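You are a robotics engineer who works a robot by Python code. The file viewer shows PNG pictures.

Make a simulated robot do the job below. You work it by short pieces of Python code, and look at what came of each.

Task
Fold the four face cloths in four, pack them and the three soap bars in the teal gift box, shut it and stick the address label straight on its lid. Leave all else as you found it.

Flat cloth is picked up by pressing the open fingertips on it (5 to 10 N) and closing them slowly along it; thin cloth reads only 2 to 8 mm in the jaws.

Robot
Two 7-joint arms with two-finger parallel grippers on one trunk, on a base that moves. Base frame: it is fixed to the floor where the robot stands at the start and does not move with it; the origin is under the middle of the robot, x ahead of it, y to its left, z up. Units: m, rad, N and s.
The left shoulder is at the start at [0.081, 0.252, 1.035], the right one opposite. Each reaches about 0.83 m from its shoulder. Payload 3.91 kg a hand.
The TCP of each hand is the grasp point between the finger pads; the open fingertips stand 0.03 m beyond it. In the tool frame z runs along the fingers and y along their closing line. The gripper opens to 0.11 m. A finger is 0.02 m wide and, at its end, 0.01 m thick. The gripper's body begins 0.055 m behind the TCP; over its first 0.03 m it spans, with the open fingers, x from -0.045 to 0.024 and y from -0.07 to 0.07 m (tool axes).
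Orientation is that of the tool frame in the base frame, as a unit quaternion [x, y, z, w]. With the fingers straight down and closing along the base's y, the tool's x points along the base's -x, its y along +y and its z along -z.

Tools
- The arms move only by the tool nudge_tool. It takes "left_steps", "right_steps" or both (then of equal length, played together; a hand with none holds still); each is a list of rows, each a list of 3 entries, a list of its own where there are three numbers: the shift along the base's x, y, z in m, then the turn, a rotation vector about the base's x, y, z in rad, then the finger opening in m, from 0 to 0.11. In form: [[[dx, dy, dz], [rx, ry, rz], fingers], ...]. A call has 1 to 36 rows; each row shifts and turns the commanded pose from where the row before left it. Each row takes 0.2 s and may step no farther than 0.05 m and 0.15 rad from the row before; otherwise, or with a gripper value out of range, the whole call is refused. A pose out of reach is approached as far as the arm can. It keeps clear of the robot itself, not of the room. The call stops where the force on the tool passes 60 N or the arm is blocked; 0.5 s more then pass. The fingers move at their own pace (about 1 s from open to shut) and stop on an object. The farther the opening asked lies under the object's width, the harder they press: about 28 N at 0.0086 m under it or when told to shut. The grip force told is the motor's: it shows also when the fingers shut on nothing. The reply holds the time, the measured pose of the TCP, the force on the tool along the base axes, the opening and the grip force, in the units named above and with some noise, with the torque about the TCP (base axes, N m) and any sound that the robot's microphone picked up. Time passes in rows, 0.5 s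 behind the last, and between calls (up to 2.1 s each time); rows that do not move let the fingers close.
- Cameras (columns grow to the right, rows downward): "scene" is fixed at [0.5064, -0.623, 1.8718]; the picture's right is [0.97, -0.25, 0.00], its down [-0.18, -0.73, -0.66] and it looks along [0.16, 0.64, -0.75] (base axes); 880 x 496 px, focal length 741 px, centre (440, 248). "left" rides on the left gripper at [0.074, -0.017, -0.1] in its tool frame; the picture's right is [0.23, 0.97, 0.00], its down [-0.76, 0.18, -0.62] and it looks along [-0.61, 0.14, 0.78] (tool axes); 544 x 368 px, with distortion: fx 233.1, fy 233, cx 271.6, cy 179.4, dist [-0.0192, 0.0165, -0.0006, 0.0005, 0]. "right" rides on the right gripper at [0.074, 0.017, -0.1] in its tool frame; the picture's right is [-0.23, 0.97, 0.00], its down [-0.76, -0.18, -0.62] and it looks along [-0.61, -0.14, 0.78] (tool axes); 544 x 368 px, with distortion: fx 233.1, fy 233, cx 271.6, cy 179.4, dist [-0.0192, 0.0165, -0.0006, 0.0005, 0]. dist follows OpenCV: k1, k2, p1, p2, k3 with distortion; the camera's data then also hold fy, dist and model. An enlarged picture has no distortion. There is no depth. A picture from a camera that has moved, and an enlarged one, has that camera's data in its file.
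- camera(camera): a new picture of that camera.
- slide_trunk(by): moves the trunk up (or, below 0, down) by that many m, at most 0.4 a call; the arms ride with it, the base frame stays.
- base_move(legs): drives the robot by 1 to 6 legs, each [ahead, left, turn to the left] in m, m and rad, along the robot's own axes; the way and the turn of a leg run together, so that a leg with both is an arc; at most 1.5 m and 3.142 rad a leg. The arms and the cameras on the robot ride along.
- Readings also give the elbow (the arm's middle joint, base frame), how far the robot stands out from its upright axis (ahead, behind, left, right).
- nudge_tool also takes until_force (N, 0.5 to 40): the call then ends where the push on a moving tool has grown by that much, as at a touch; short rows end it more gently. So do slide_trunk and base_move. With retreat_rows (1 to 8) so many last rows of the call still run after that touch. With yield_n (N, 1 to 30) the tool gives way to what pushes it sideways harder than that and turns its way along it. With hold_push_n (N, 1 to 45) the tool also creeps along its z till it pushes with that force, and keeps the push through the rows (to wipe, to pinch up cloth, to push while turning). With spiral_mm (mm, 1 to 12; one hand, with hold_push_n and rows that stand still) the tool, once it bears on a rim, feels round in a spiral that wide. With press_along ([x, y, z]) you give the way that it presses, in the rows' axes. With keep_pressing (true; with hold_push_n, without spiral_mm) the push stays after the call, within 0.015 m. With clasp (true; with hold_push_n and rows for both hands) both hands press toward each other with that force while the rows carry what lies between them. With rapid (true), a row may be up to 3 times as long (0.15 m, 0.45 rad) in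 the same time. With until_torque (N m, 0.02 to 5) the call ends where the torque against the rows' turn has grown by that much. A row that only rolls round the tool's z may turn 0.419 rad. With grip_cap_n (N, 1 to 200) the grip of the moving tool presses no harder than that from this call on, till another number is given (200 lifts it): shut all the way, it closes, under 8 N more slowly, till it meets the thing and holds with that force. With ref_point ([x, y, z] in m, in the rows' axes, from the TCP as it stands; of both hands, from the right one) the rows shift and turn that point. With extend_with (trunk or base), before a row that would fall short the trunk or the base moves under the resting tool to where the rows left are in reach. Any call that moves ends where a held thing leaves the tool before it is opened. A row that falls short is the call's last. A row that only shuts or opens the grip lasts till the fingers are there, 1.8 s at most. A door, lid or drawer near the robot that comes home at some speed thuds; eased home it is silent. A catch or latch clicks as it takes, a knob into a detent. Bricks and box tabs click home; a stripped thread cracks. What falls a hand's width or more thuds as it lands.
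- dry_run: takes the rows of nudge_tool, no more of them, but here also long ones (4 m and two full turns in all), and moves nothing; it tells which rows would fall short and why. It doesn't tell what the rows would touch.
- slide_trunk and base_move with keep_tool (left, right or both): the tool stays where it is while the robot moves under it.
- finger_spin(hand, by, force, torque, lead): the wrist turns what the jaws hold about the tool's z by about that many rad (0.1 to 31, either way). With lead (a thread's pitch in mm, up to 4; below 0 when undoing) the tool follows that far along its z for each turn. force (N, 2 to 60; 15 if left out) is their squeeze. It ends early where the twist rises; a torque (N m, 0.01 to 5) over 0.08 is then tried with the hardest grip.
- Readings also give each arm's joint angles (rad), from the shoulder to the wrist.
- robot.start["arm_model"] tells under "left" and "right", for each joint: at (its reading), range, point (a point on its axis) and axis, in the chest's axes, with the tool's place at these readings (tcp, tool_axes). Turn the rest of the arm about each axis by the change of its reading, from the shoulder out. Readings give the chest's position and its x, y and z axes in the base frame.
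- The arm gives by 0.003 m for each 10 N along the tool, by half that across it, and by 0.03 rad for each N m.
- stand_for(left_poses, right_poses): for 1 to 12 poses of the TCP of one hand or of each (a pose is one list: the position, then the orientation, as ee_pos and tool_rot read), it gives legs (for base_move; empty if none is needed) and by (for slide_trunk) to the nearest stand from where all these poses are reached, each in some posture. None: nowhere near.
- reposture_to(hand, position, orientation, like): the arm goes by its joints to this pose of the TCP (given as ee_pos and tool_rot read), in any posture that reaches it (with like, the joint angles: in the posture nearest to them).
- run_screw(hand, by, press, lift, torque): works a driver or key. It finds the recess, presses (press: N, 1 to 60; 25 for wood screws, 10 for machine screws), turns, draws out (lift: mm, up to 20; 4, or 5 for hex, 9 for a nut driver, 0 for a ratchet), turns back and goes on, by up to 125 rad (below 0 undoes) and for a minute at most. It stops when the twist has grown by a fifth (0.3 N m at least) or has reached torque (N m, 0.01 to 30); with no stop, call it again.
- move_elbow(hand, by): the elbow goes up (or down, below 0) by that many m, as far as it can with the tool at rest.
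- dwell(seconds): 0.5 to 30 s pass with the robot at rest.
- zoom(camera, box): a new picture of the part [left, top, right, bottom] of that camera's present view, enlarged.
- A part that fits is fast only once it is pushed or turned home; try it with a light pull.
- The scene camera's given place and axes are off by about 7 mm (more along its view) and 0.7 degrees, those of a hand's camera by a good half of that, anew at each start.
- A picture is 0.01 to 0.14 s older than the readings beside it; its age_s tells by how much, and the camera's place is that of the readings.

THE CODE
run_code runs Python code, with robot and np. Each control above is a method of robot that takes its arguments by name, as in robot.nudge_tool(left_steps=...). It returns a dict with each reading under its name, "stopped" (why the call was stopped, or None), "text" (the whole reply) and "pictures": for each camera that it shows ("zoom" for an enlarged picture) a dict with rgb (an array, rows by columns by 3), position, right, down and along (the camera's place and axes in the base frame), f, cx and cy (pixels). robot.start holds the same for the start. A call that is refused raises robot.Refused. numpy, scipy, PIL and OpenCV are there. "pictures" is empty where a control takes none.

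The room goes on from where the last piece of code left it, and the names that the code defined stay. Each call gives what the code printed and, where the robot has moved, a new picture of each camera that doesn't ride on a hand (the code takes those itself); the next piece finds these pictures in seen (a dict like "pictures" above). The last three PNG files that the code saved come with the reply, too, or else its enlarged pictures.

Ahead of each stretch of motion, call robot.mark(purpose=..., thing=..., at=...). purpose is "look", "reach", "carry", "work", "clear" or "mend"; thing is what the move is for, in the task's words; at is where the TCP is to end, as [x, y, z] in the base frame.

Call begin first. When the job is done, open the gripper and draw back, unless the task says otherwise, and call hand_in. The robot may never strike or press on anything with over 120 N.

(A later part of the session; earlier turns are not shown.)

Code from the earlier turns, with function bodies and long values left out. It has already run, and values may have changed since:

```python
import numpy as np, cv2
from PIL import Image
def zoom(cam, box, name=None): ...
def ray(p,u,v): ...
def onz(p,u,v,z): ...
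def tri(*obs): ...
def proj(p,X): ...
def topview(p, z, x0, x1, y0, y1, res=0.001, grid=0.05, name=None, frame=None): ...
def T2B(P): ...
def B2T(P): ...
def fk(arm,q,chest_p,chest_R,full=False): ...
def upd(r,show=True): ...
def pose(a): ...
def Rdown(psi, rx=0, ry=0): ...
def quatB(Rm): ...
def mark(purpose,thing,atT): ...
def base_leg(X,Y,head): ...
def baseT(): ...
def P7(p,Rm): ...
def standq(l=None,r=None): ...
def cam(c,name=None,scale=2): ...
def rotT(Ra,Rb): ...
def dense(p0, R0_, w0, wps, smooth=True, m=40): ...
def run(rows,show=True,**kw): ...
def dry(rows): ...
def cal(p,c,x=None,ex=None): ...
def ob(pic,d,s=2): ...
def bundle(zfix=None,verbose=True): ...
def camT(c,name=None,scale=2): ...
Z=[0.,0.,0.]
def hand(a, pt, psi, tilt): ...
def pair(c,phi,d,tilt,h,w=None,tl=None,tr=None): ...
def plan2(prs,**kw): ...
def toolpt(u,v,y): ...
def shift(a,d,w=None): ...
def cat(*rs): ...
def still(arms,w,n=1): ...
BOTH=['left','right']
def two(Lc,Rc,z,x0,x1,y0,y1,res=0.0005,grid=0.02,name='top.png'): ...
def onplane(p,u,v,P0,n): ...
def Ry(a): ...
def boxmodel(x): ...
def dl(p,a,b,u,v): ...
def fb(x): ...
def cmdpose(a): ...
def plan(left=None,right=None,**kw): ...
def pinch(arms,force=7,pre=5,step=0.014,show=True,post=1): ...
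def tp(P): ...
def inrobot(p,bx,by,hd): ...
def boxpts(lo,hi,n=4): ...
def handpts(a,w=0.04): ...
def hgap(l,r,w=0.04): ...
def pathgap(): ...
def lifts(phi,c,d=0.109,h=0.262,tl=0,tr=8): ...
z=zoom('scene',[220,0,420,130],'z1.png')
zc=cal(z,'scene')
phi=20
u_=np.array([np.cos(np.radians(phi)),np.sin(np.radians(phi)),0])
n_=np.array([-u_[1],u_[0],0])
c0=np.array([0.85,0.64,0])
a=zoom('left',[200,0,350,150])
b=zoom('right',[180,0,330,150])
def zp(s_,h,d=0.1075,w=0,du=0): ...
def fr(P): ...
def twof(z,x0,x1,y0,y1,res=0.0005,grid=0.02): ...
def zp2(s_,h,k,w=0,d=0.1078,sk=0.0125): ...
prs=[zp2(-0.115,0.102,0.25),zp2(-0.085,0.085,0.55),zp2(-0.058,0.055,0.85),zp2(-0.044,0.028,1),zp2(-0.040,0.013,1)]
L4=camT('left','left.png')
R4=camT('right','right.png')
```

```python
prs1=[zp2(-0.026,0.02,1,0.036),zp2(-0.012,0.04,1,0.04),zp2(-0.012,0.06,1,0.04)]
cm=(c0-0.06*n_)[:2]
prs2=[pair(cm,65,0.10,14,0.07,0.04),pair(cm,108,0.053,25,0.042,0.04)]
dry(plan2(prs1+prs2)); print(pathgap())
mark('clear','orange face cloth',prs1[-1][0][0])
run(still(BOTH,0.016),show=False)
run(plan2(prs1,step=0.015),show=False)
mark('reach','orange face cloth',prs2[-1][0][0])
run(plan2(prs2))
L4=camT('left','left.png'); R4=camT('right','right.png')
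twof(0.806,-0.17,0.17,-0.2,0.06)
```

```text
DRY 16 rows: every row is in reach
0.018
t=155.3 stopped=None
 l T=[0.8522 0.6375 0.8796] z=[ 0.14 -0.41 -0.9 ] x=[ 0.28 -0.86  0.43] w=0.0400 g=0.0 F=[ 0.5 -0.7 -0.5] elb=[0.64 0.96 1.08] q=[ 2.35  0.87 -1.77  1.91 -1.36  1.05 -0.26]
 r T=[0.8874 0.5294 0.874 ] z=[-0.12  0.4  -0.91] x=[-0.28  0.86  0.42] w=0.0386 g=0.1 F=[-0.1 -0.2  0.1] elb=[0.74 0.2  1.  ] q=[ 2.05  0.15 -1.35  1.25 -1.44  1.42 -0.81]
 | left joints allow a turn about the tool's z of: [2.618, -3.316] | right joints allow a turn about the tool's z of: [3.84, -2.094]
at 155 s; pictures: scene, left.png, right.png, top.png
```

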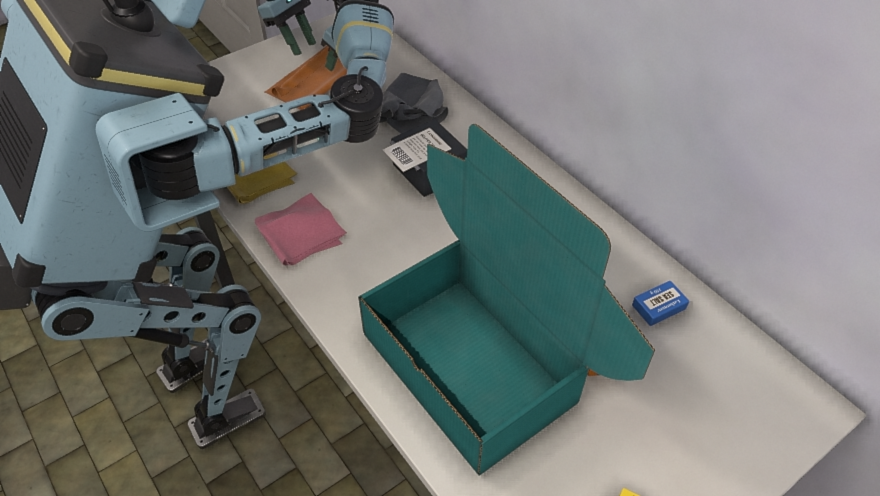

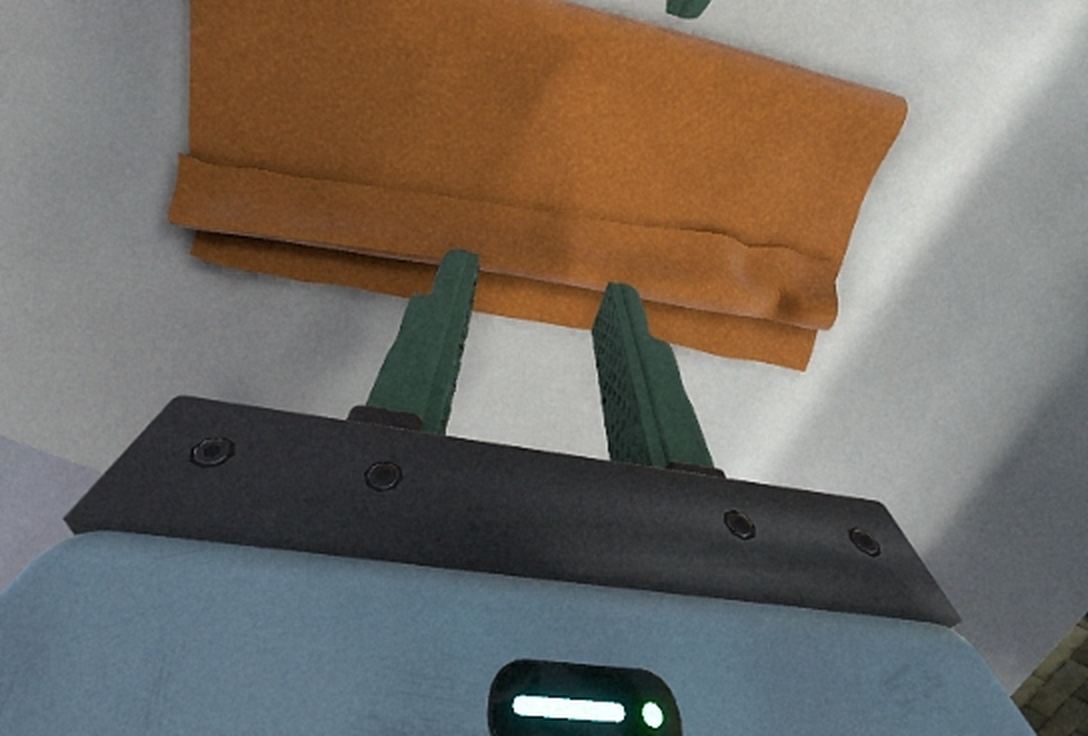

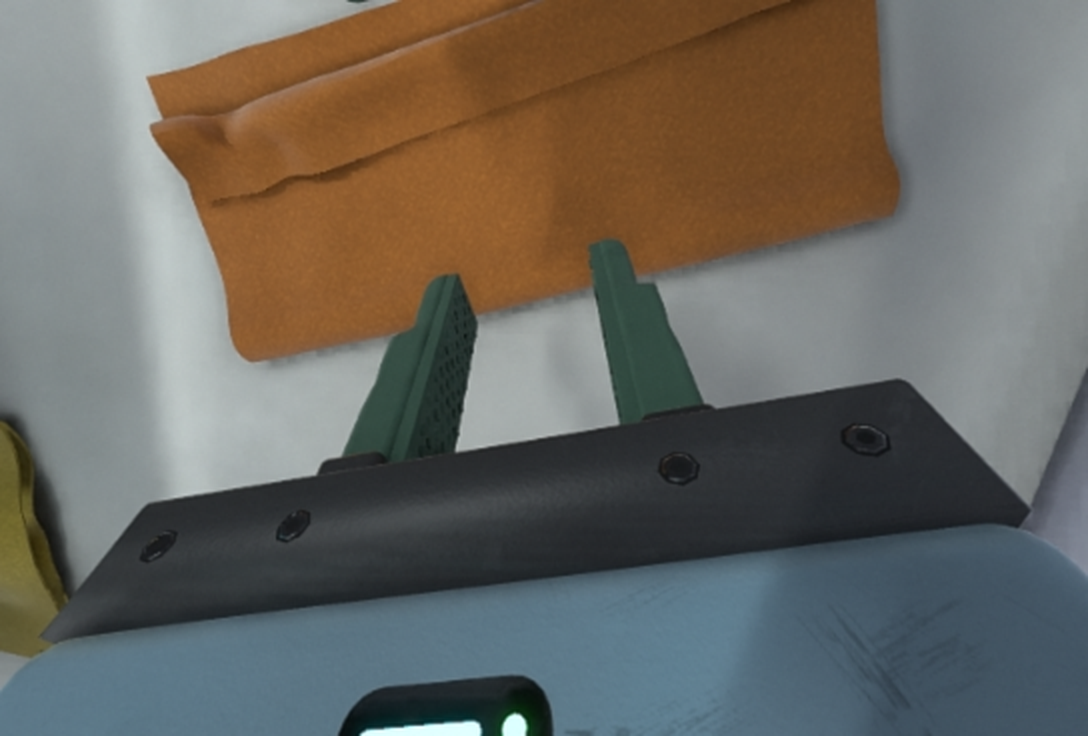

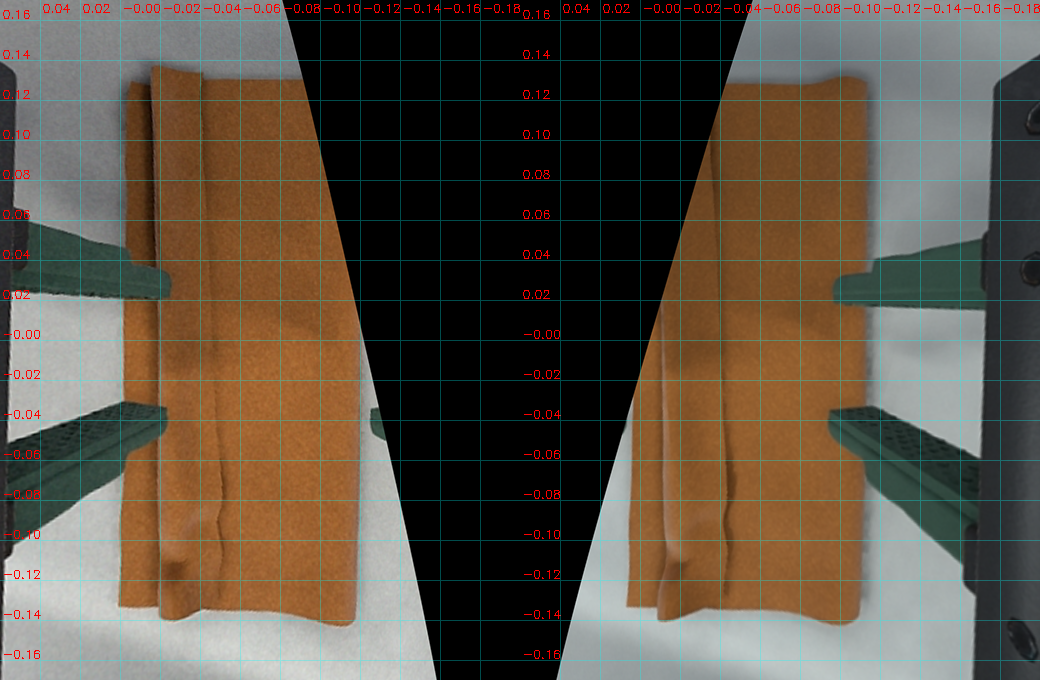

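```python
a=zoom('right',[60,20,210,120]); b=zoom('left',[330,90,450,200]); c=zoom('left',[70,55,190,150])
Image.fromarray(np.hstack([a['rgb'],b['rgb'],c['rgb']])).save('z1.png')
z=zoom('scene',[255,35,355,110],'z2.png'); zc=cal(z,'scene')
def us(P): P=np.array(P)-c0; return np.round([P@u_,P@n_,P[2]-0.8],4)
print(us(tri((L4,806/2,371/2),(R4,147/2,77/2))[0]),us(tri((L4,829/2,329/2),(R4,150/2,125/2))[0]),us(tri((L4,906/2,103/2),(R4,247/2,358/2))[0]))
```

```text
[-0.1219 -0.0012  0.0207] [-0.1186 -0.0208  0.0315] [-0.1245 -0.1064  0.025 ]
at 155 s; pictures: z1.png, z2.png
```

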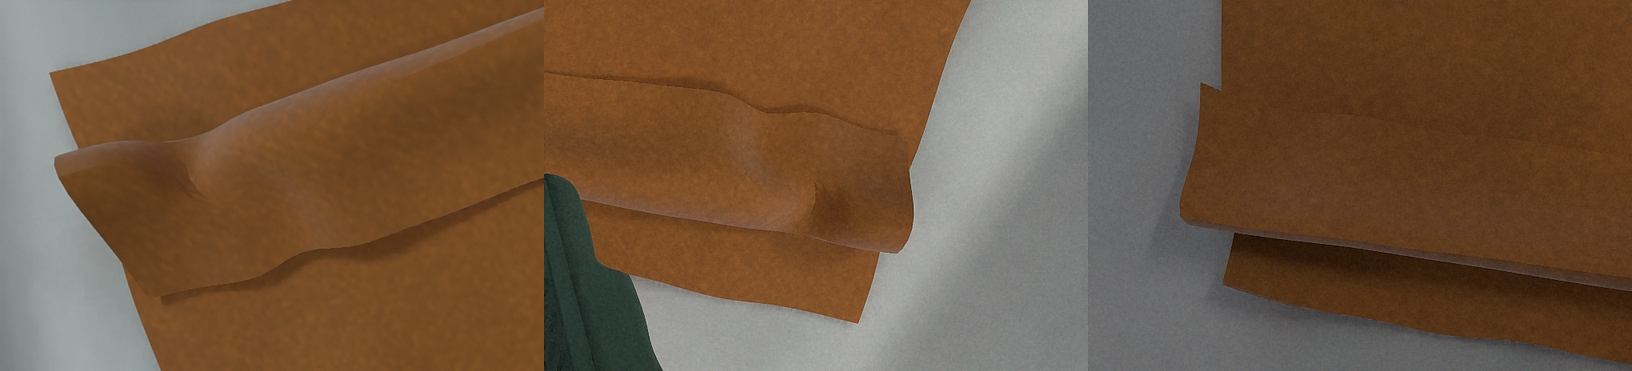

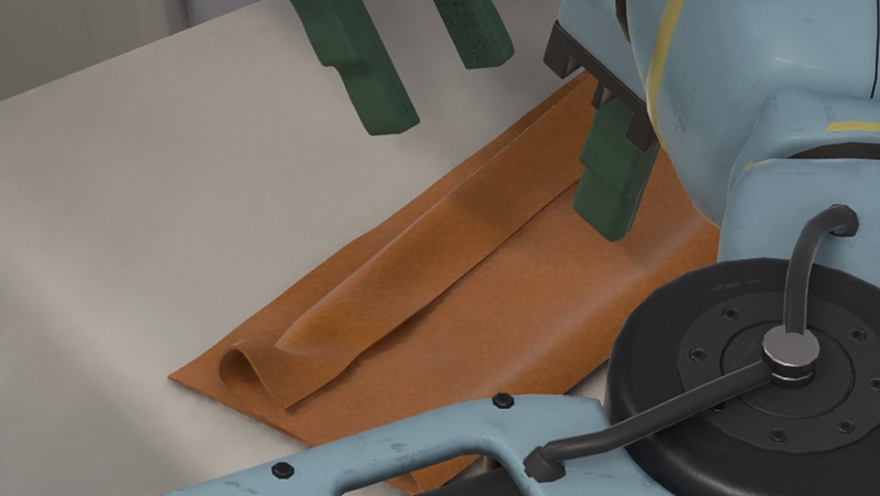

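```python
def br(s_,h,uu=0.076,w=0.055,sl=None,sr=None):
    l=hand('left',[*(c0+(s_ if sl is None else sl)*n_+uu*u_)[:2],h],phi+270,25); r=hand('right',[*(c0+((s_ if sr is None else sr)+0.004)*n_-uu*u_)[:2],h],phi+90,25)
    return (*l,w),(*r,w)
prs=[br(0,0.042,0.055,sl=-0.018,sr=-0.10),br(-0.052,0.03,sl=-0.045,sr=-0.062),br(-0.05,0.0075)]
prs2=[br(-0.02,0.0075),br(0.022,0.0075),br(0.03,0.03)]
rows=plan2(prs,step=0.018); dry(rows); print(pathgap()); print(hgap(prs[-1][0][:2],prs[-1][1][:2],0.055))
mark('mend','orange face cloth',prs2[-1][0][0])
run(rows)
run(plan2(prs2,step=0.01,smooth=False))
L4=camT('left','left.png'); R4=camT('right','right.png')
twof(0.806,-0.17,0.17,-0.2,0.06)
```

```text
DRY 8 rows: every row is in reach
0.018
0.013915507012641003
t=157.4 stopped=None
 l T=[0.9381 0.6225 0.8457] z=[ 0.14 -0.4  -0.91] x=[ 0.31 -0.85  0.42] w=0.0556 g=0.1 F=[ 0.5 -0.6 -0.4] elb=[0.69 0.91 1.05] q=[ 2.26  0.66 -1.76  1.52 -1.31  1.04 -0.44]
 r T=[0.7954 0.5675 0.8398] z=[-0.15  0.4  -0.91] x=[-0.32  0.85  0.42] w=0.0559 g=0.1 F=[-0.1 -0.2  0. ] elb=[0.74 0.2  0.98] q=[ 1.99  0.16 -1.43  1.57 -1.51  1.31 -0.56]
 | left joints allow a turn about the tool's z of: [2.618, -3.84] | right joints allow a turn about the tool's z of: [3.491, -2.443]
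t=160.2 stopped=None
 l T=[0.9099 0.6982 0.8674] z=[ 0.15 -0.39 -0.91] x=[ 0.31 -0.85  0.42] w=0.0556 g=0.1 F=[ 0.3 -0.6 -0.8] elb=[0.64 0.96 1.06] q=[ 2.28  0.88 -1.75  1.66 -1.29  1.1  -0.51]
 r T=[0.7687 0.6433 0.8623] z=[-0.15  0.4  -0.91] x=[-0.31  0.85  0.42] w=0.0559 g=0.1 F=[ 0.1 -0.1 -0.3] elb=[0.73 0.27 1.  ] q=[ 2.02 -0.05 -1.43  1.44 -1.53  1.31 -0.46]
 | left joints allow a turn about the tool's z of: [2.443, -3.84] | right joints allow a turn about the tool's z of: [3.491, -2.443]
at 160 s; pictures: scene, left.png, right.png, top.png
```

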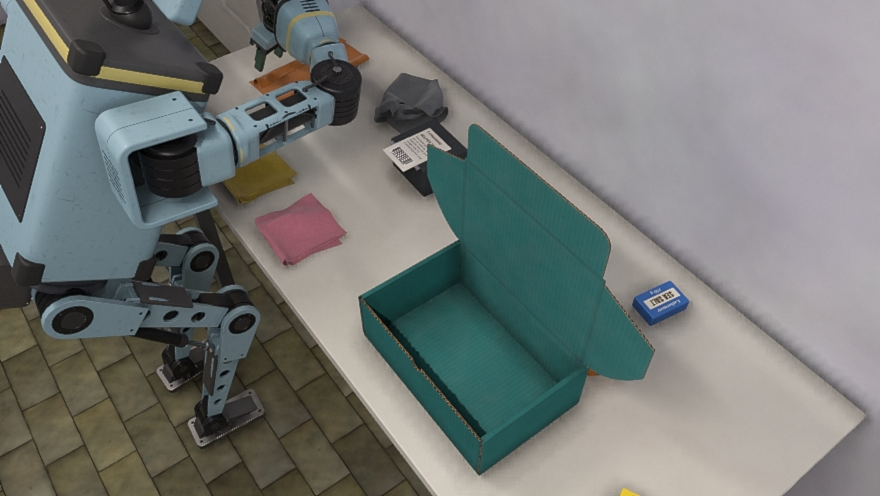

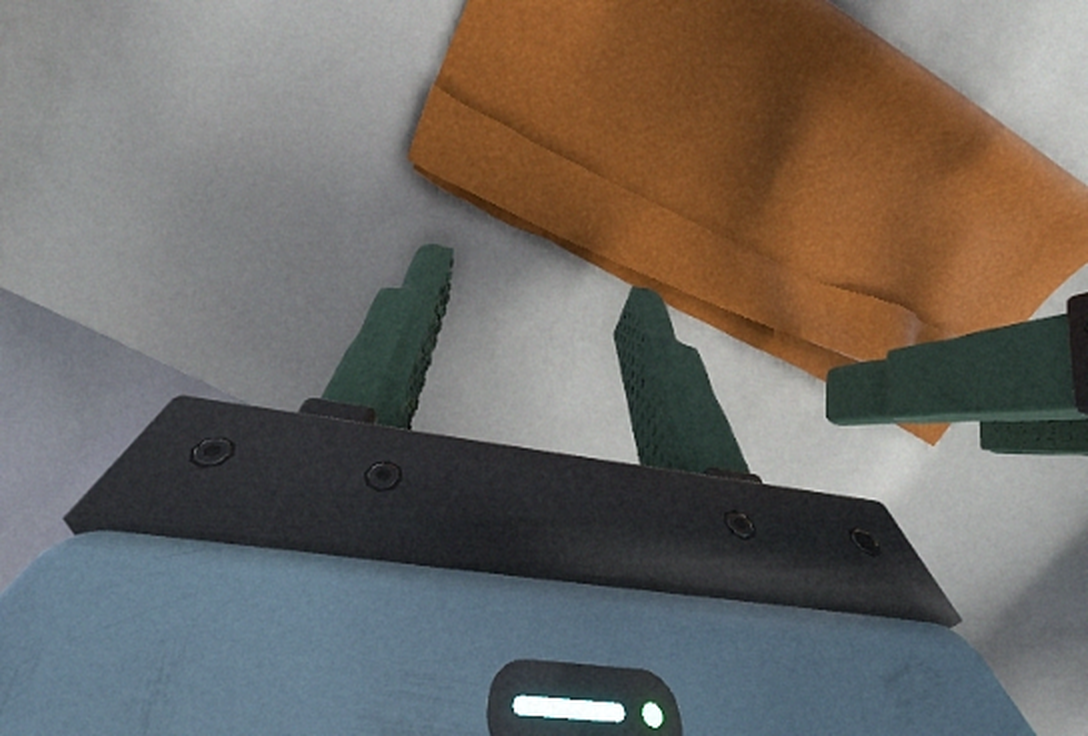

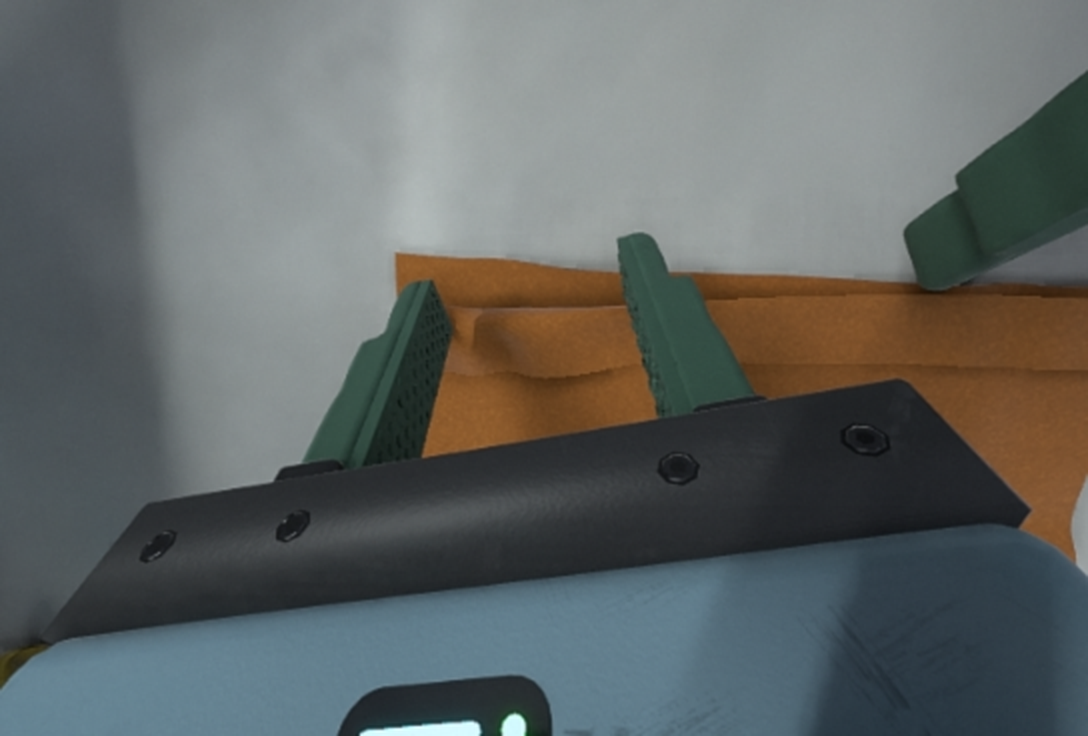

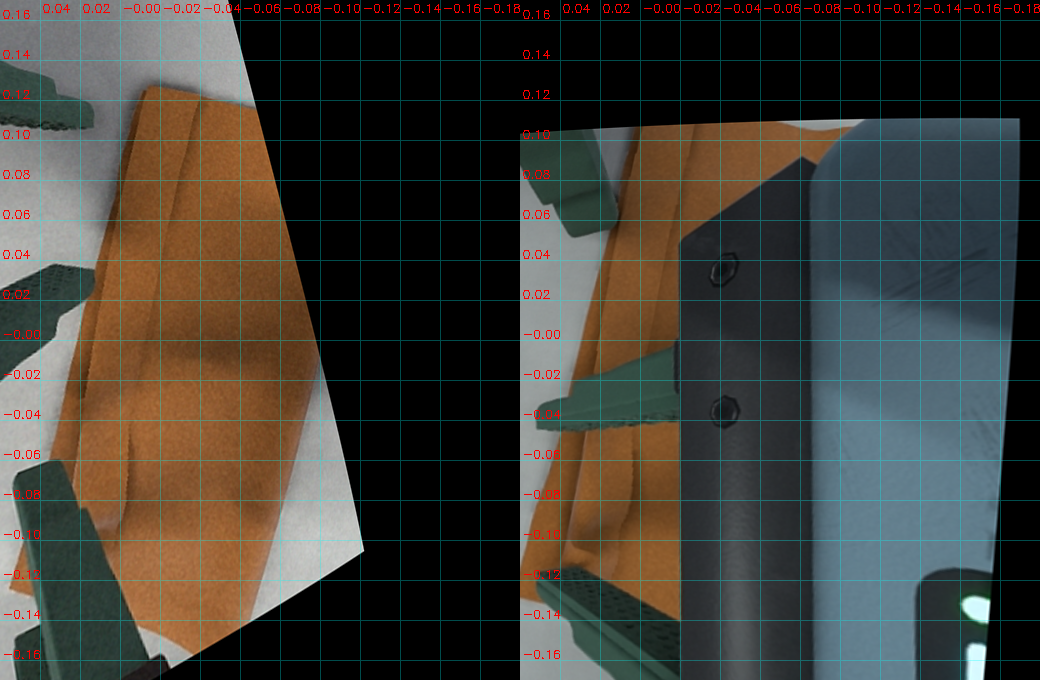

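```python
A=onz(L4,935/2,445/2,0.806); B=onz(L4,414/2,166/2,0.806); print(A,B,np.linalg.norm(A-B))
c0=(A+B)/2; c0[2]=0; u_=(B-A)/np.linalg.norm(B-A); u_[2]=0; n_=np.array([-u_[1],u_[0],0]); phi=np.degrees(np.arctan2(u_[1],u_[0])); print(c0,phi)
def HL(u,s_,h,t,w): return (*hand('left',[*(c0+s_*n_+u*u_)[:2],h],phi+270,t),w)
def HR(u,s_,h,t,w): return (*hand('right',[*(c0+(s_+0.005)*n_+u*u_)[:2],h],phi+90,t),w)
for tl,tr_ in((35,28),(40,28),(45,28)):
    print(tl,tr_,hgap(HL(-0.05,-0.036,0.003,tl,0)[:2],HR(-0.06,-0.100,0.002,tr_,0)[:2],0.1))
Lw=[HL(0.05,0.04,0.05,33,0.08),HL(-0.055,0.0,0.04,40,0.1)]; Rw=[HR(-0.07,-0.06,0.055,27,0.08),HR(-0.06,-0.10,0.035,28,0.1)]
rows=plan(left=Lw,right=Rw,step=0.025); dry(rows); print(pathgap())
```

```text
[0.7133 0.6491 0.806 ] [0.9712 0.6713 0.806 ] 0.2588126542579544
[0.8422 0.6602 0.    ] 4.9165640033306115
35 28 0.012413971290247417
40 28 0.025032543788333857
45 28 0.029587230316726835
DRY 8 rows: every row is in reach
0.018
at 160 s; pictures: scene
```

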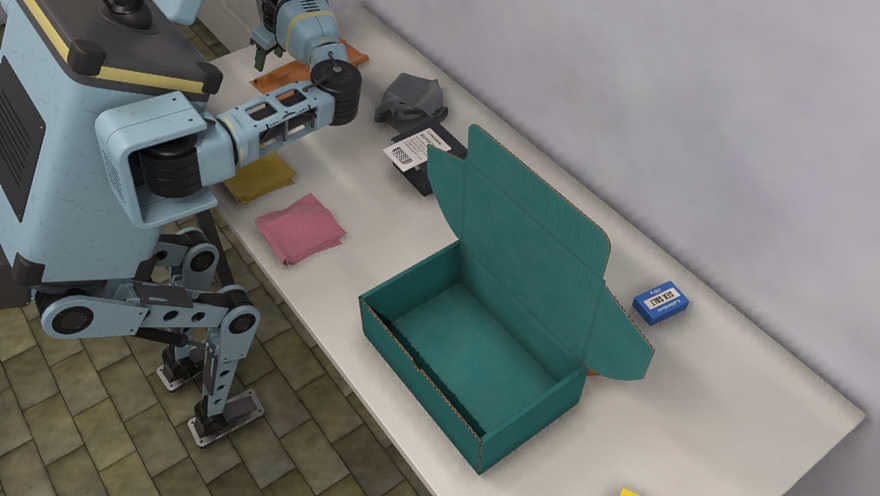

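```python
def pathgap(w=0.04):
    tr=plan.tr; n=len(next(iter(tr.values()))[0]); g=[]
    for i in range(n):
        l=(tr['left'][0][i],tr['left'][1][i]) if 'left' in tr else pose('left'); r=(tr['right'][0][i],tr['right'][1][i]) if 'right' in tr else pose('right')
        g.append(hgap(l,r,w))
    return np.round(g,3)
Lw=[HL(0.05,0.045,0.045,35,0.08),HL(-0.055,-0.005,0.035,40,0.1)]; Rw=[HR(-0.07,-0.06,0.045,27,0.08),HR(-0.06,-0.10,0.035,28,0.1)]
rows=plan(left=Lw,right=Rw,step=0.025); g=pathgap(0.09); print(g)
if g[1:].min()>0.008:
    mark('mend','orange face cloth',Lw[-1][0]); run(rows)
    L4=camT('left','left.png'); R4=camT('right','right.png')
    twof(0.806,-0.17,0.17,-0.2,0.06)
```

```text
[0.013 0.036 0.04  0.062 0.074 0.081 0.084 0.078 0.064 0.055]
t=162.9 stopped=None
 l T=[0.7863 0.6616 0.8714] z=[ 0.05 -0.64 -0.77] x=[ 0.07 -0.76  0.64] w=0.1007 g=0.0 F=[ 0.5 -0.9 -0.5] elb=[0.57 1.02 1.04] q=[ 2.21  1.14 -1.69  2.09 -1.17  0.92 -0.69]
 r T=[0.7914 0.5549 0.8669] z=[-0.04  0.47 -0.88] x=[-0.07  0.88  0.47] w=0.1010 g=0.1 F=[-0.2 -0.   0.1] elb=[0.73 0.17 0.99] q=[ 2.    0.25 -1.4   1.73 -1.59  1.25 -0.21]
 | left joints allow a turn about the tool's z of: [2.269, -4.014] | right joints allow a turn about the tool's z of: [3.142, -2.793]
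at 163 s; pictures: scene, left.png, right.png, top.png
```

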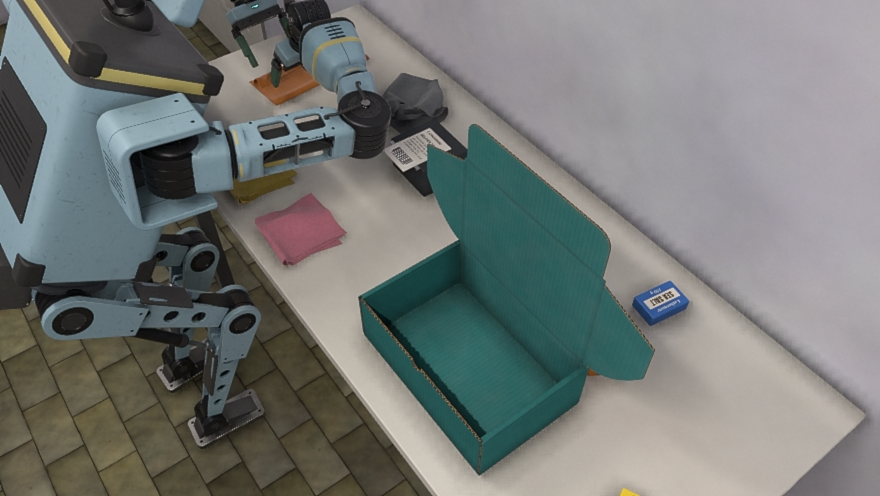

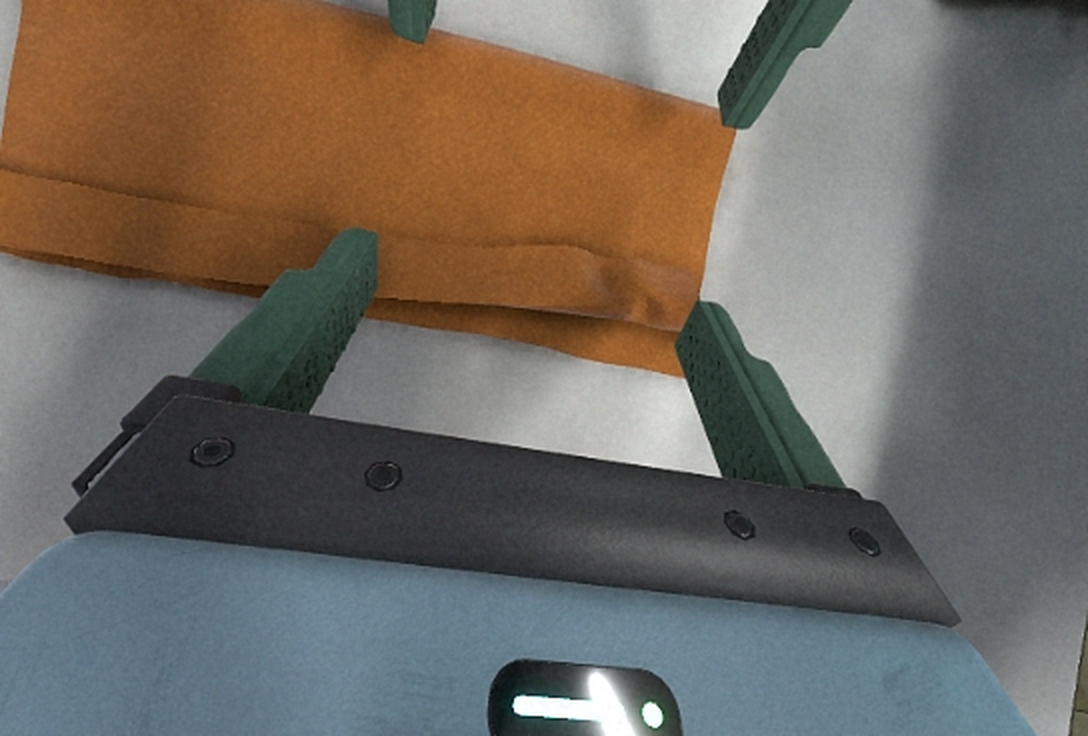

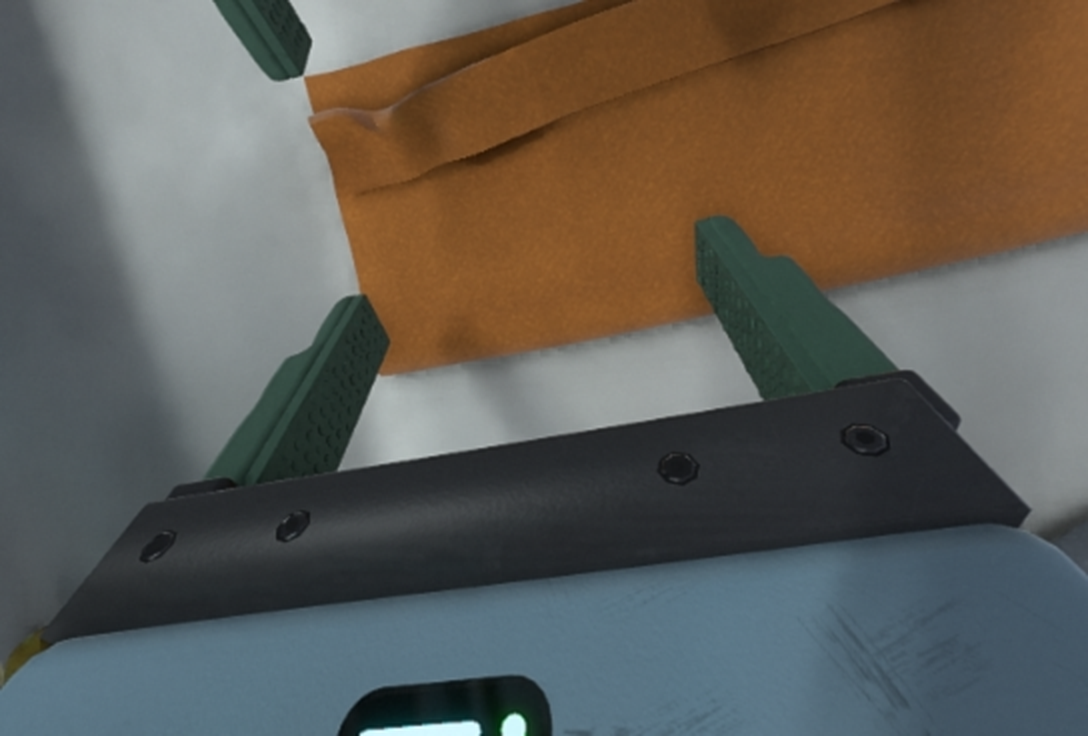

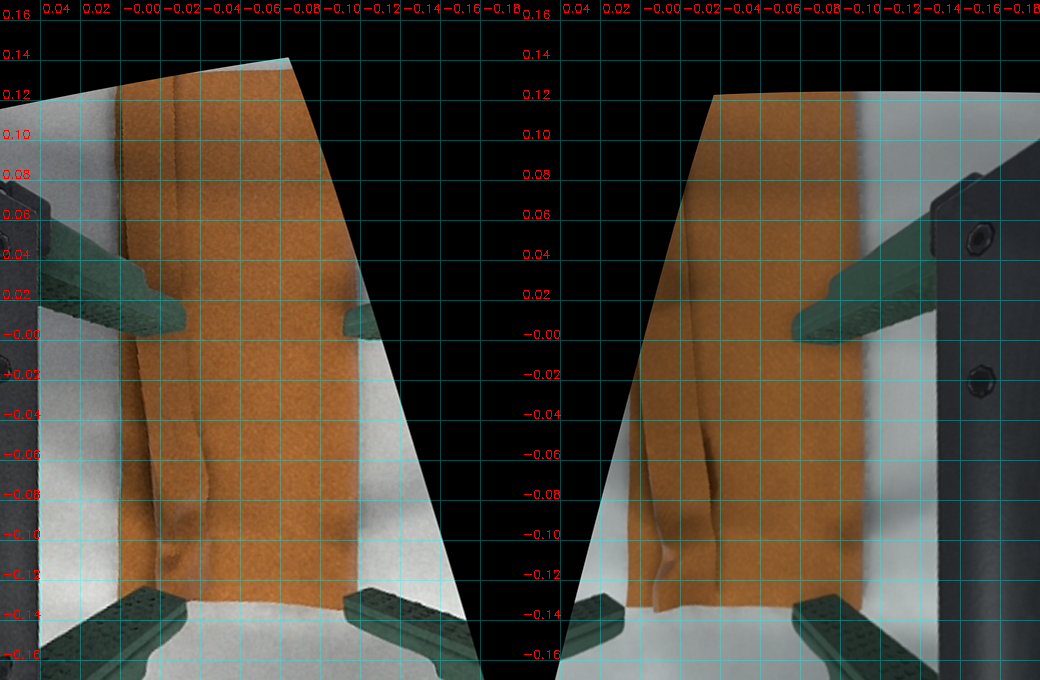

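```python
Lw=[HL(-0.055,-0.030,0.007,40,0.1)]; Rw=[HR(-0.06,-0.088,0.004,28,0.1)]
rows=plan(left=Lw,right=Rw,step=0.015); print(pathgap(0.1))
mark('mend','orange face cloth',Lw[-1][0]); run(rows,show=False)
run(still(['right'],0.1,5),hold_push_n=10,press_along=[0,0,-1],keep_pressing=True)
dn=[float(x) for x in T2B(n_*0.0065)]
run({'left_steps':[[Z,Z,0.1]]*5+[[dn,Z,0.1]]*10},hold_push_n=3.5,press_along=[0,0,-1])
L4=camT('left','left.png'); R4=camT('right','right.png')
twof(0.806,-0.17,0.17,-0.2,0.06)
```

```text
[0.055 0.048 0.036 0.024 0.018]
t=165.5 stopped=None
 l T=[0.7888 0.6374 0.8422] z=[ 0.05 -0.64 -0.77] x=[ 0.07 -0.76  0.64] w=0.1007 g=0.1 F=[ 0.3 -0.7 -0.4] elb=[0.6  1.   1.03] q=[ 2.15  1.07 -1.72  2.08 -1.26  0.84 -0.63]
 r T=[0.7897 0.5668 0.8334] z=[-0.05  0.47 -0.88] x=[-0.08  0.88  0.47] w=0.0999 g=0.1 F=[ 0.4 -0.5  9.7] elb=[0.73 0.18 0.97] q=[ 1.95  0.22 -1.44  1.7  -1.65  1.2  -0.23]
 | right joints allow a turn about the tool's z of: [3.665, -2.793]
t=169.0 stopped=None
 l T=[0.7826 0.7016 0.8357] z=[ 0.06 -0.64 -0.76] x=[ 0.06 -0.76  0.64] w=0.0996 g=0.1 F=[ 0.5 -2.   1.6] elb=[0.55 1.03 1.02] q=[ 2.1   1.23 -1.67  2.06 -1.16  0.91 -0.86]
 r T=[0.7896 0.5669 0.8334] z=[-0.05  0.47 -0.88] x=[-0.08  0.88  0.47] w=0.0999 g=0.1 F=[0.7 0.5 9.4] elb=[0.73 0.18 0.97] q=[ 1.95  0.22 -1.44  1.69 -1.65  1.2  -0.23]
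 | left joints allow a turn about the tool's z of: [2.094, -4.189]
at 169 s; pictures: scene, left.png, right.png, top.png
```

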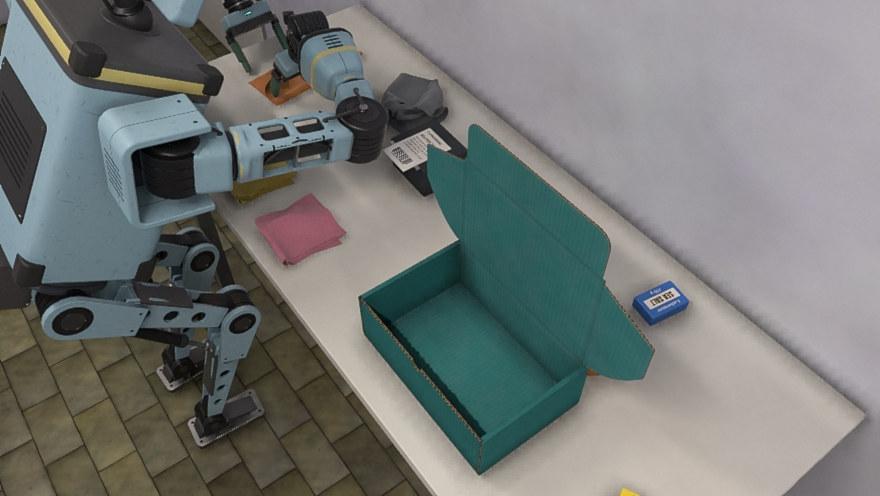

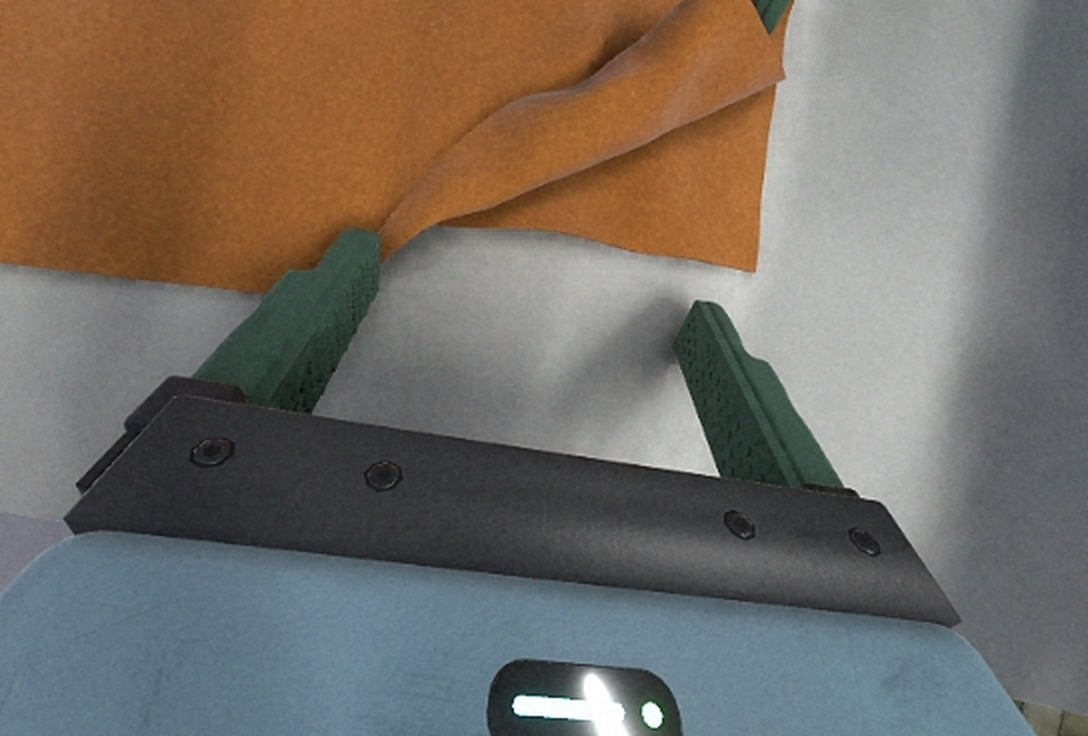

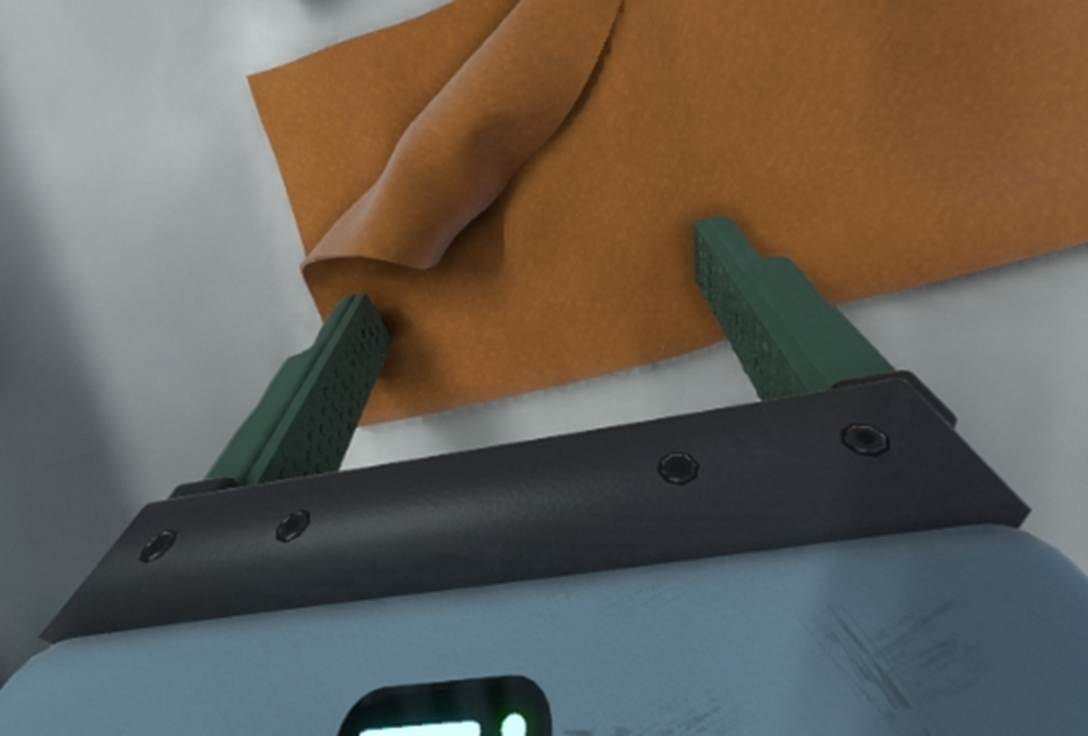

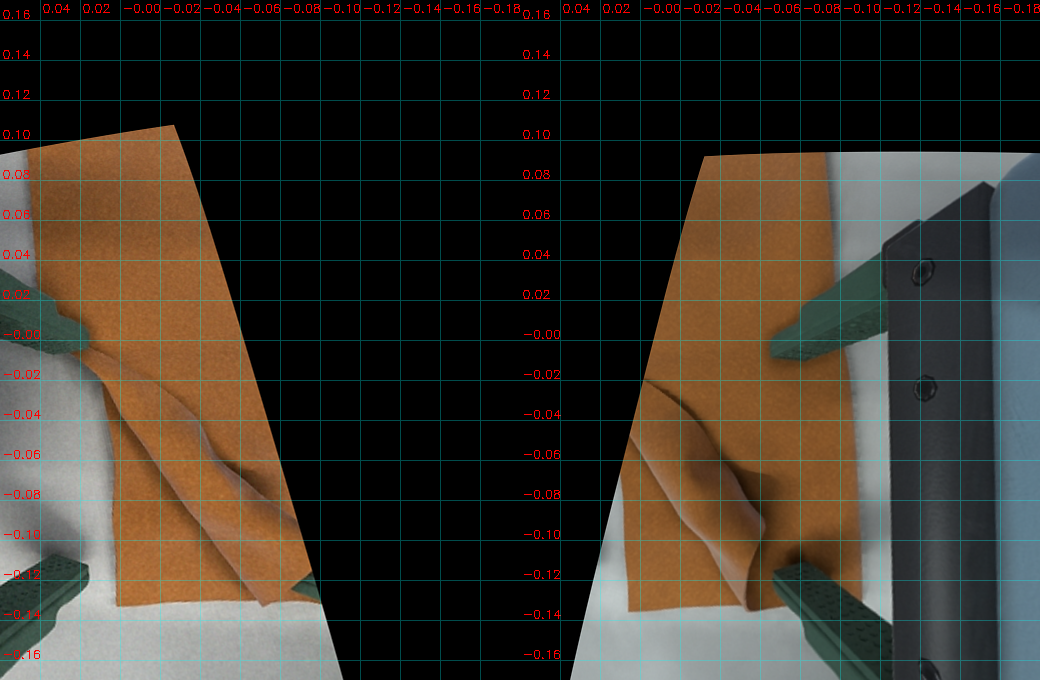

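```python
a=zoom('right',[110,0,330,170],'z1.png'); b=zoom('left',[180,0,420,150],'z3.png')
z=zoom('scene',[235,50,325,115],'z2.png'); zc=cal(z,'scene')
```

```text
at 169 s; pictures: z1.png, z3.png, z2.png
```

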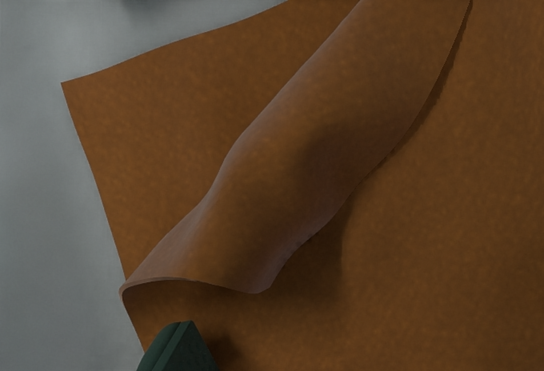

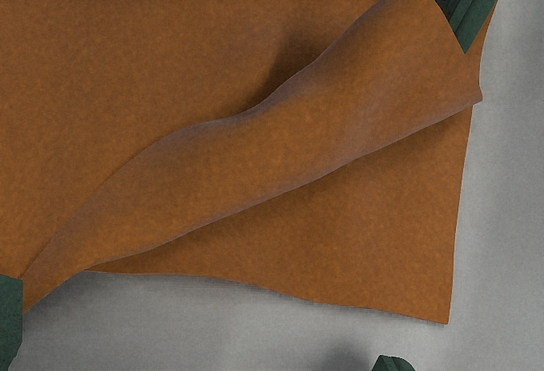

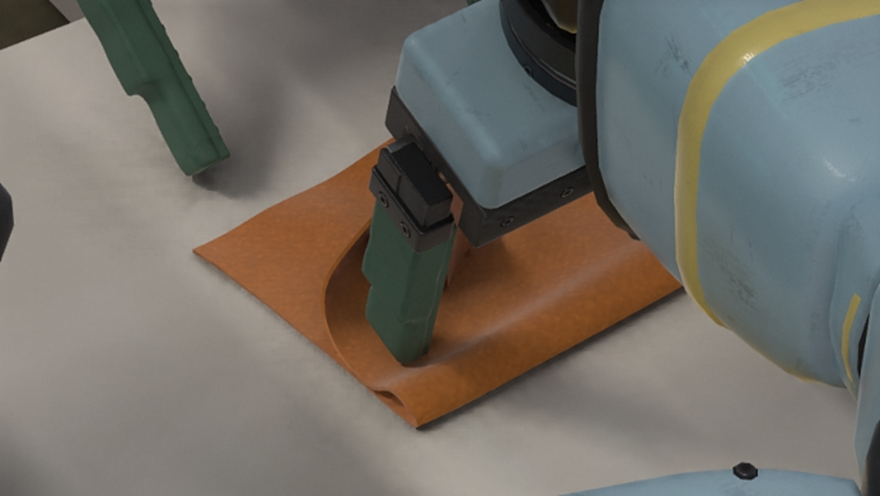

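```python
Rw=[HR(-0.058,-0.086,0.011,28,0.1),HR(-0.05,-0.055,0.012,29,0.1),HR(-0.05,-0.018,0.012,30,0.1)]
rows=plan(right=Rw,step=0.011); print(pathgap(0.1))
mark('mend','orange face cloth',Rw[-1][0]); run(rows)
L4=camT('left','left.png'); R4=camT('right','right.png')
z=zoom('scene',[235,40,335,115],'z2.png'); zc=cal(z,'scene')
```

```text
[0.082 0.082 0.08  0.073 0.062 0.05  0.04  0.03  0.02  0.015]
t=171.3 stopped=None
 l T=[0.7835 0.7024 0.8356] z=[ 0.06 -0.64 -0.77] x=[ 0.06 -0.76  0.64] w=0.0996 g=0.0 F=[ 0.2 -1.1  2.3] elb=[0.55 1.03 1.02] q=[ 2.1   1.23 -1.67  2.06 -1.16  0.91 -0.86]
 r T=[0.7943 0.6358 0.8424] z=[-0.03  0.49 -0.87] x=[-0.08  0.87  0.49] w=0.1002 g=0.1 F=[-0.3 -0.4 -0.1] elb=[0.73 0.24 0.98] q=[ 1.97  0.03 -1.43  1.51 -1.68  1.18 -0.22]
 | right joints allow a turn about the tool's z of: [3.491, -2.793]
at 171 s; pictures: scene, left.png, right.png, z2.png
```

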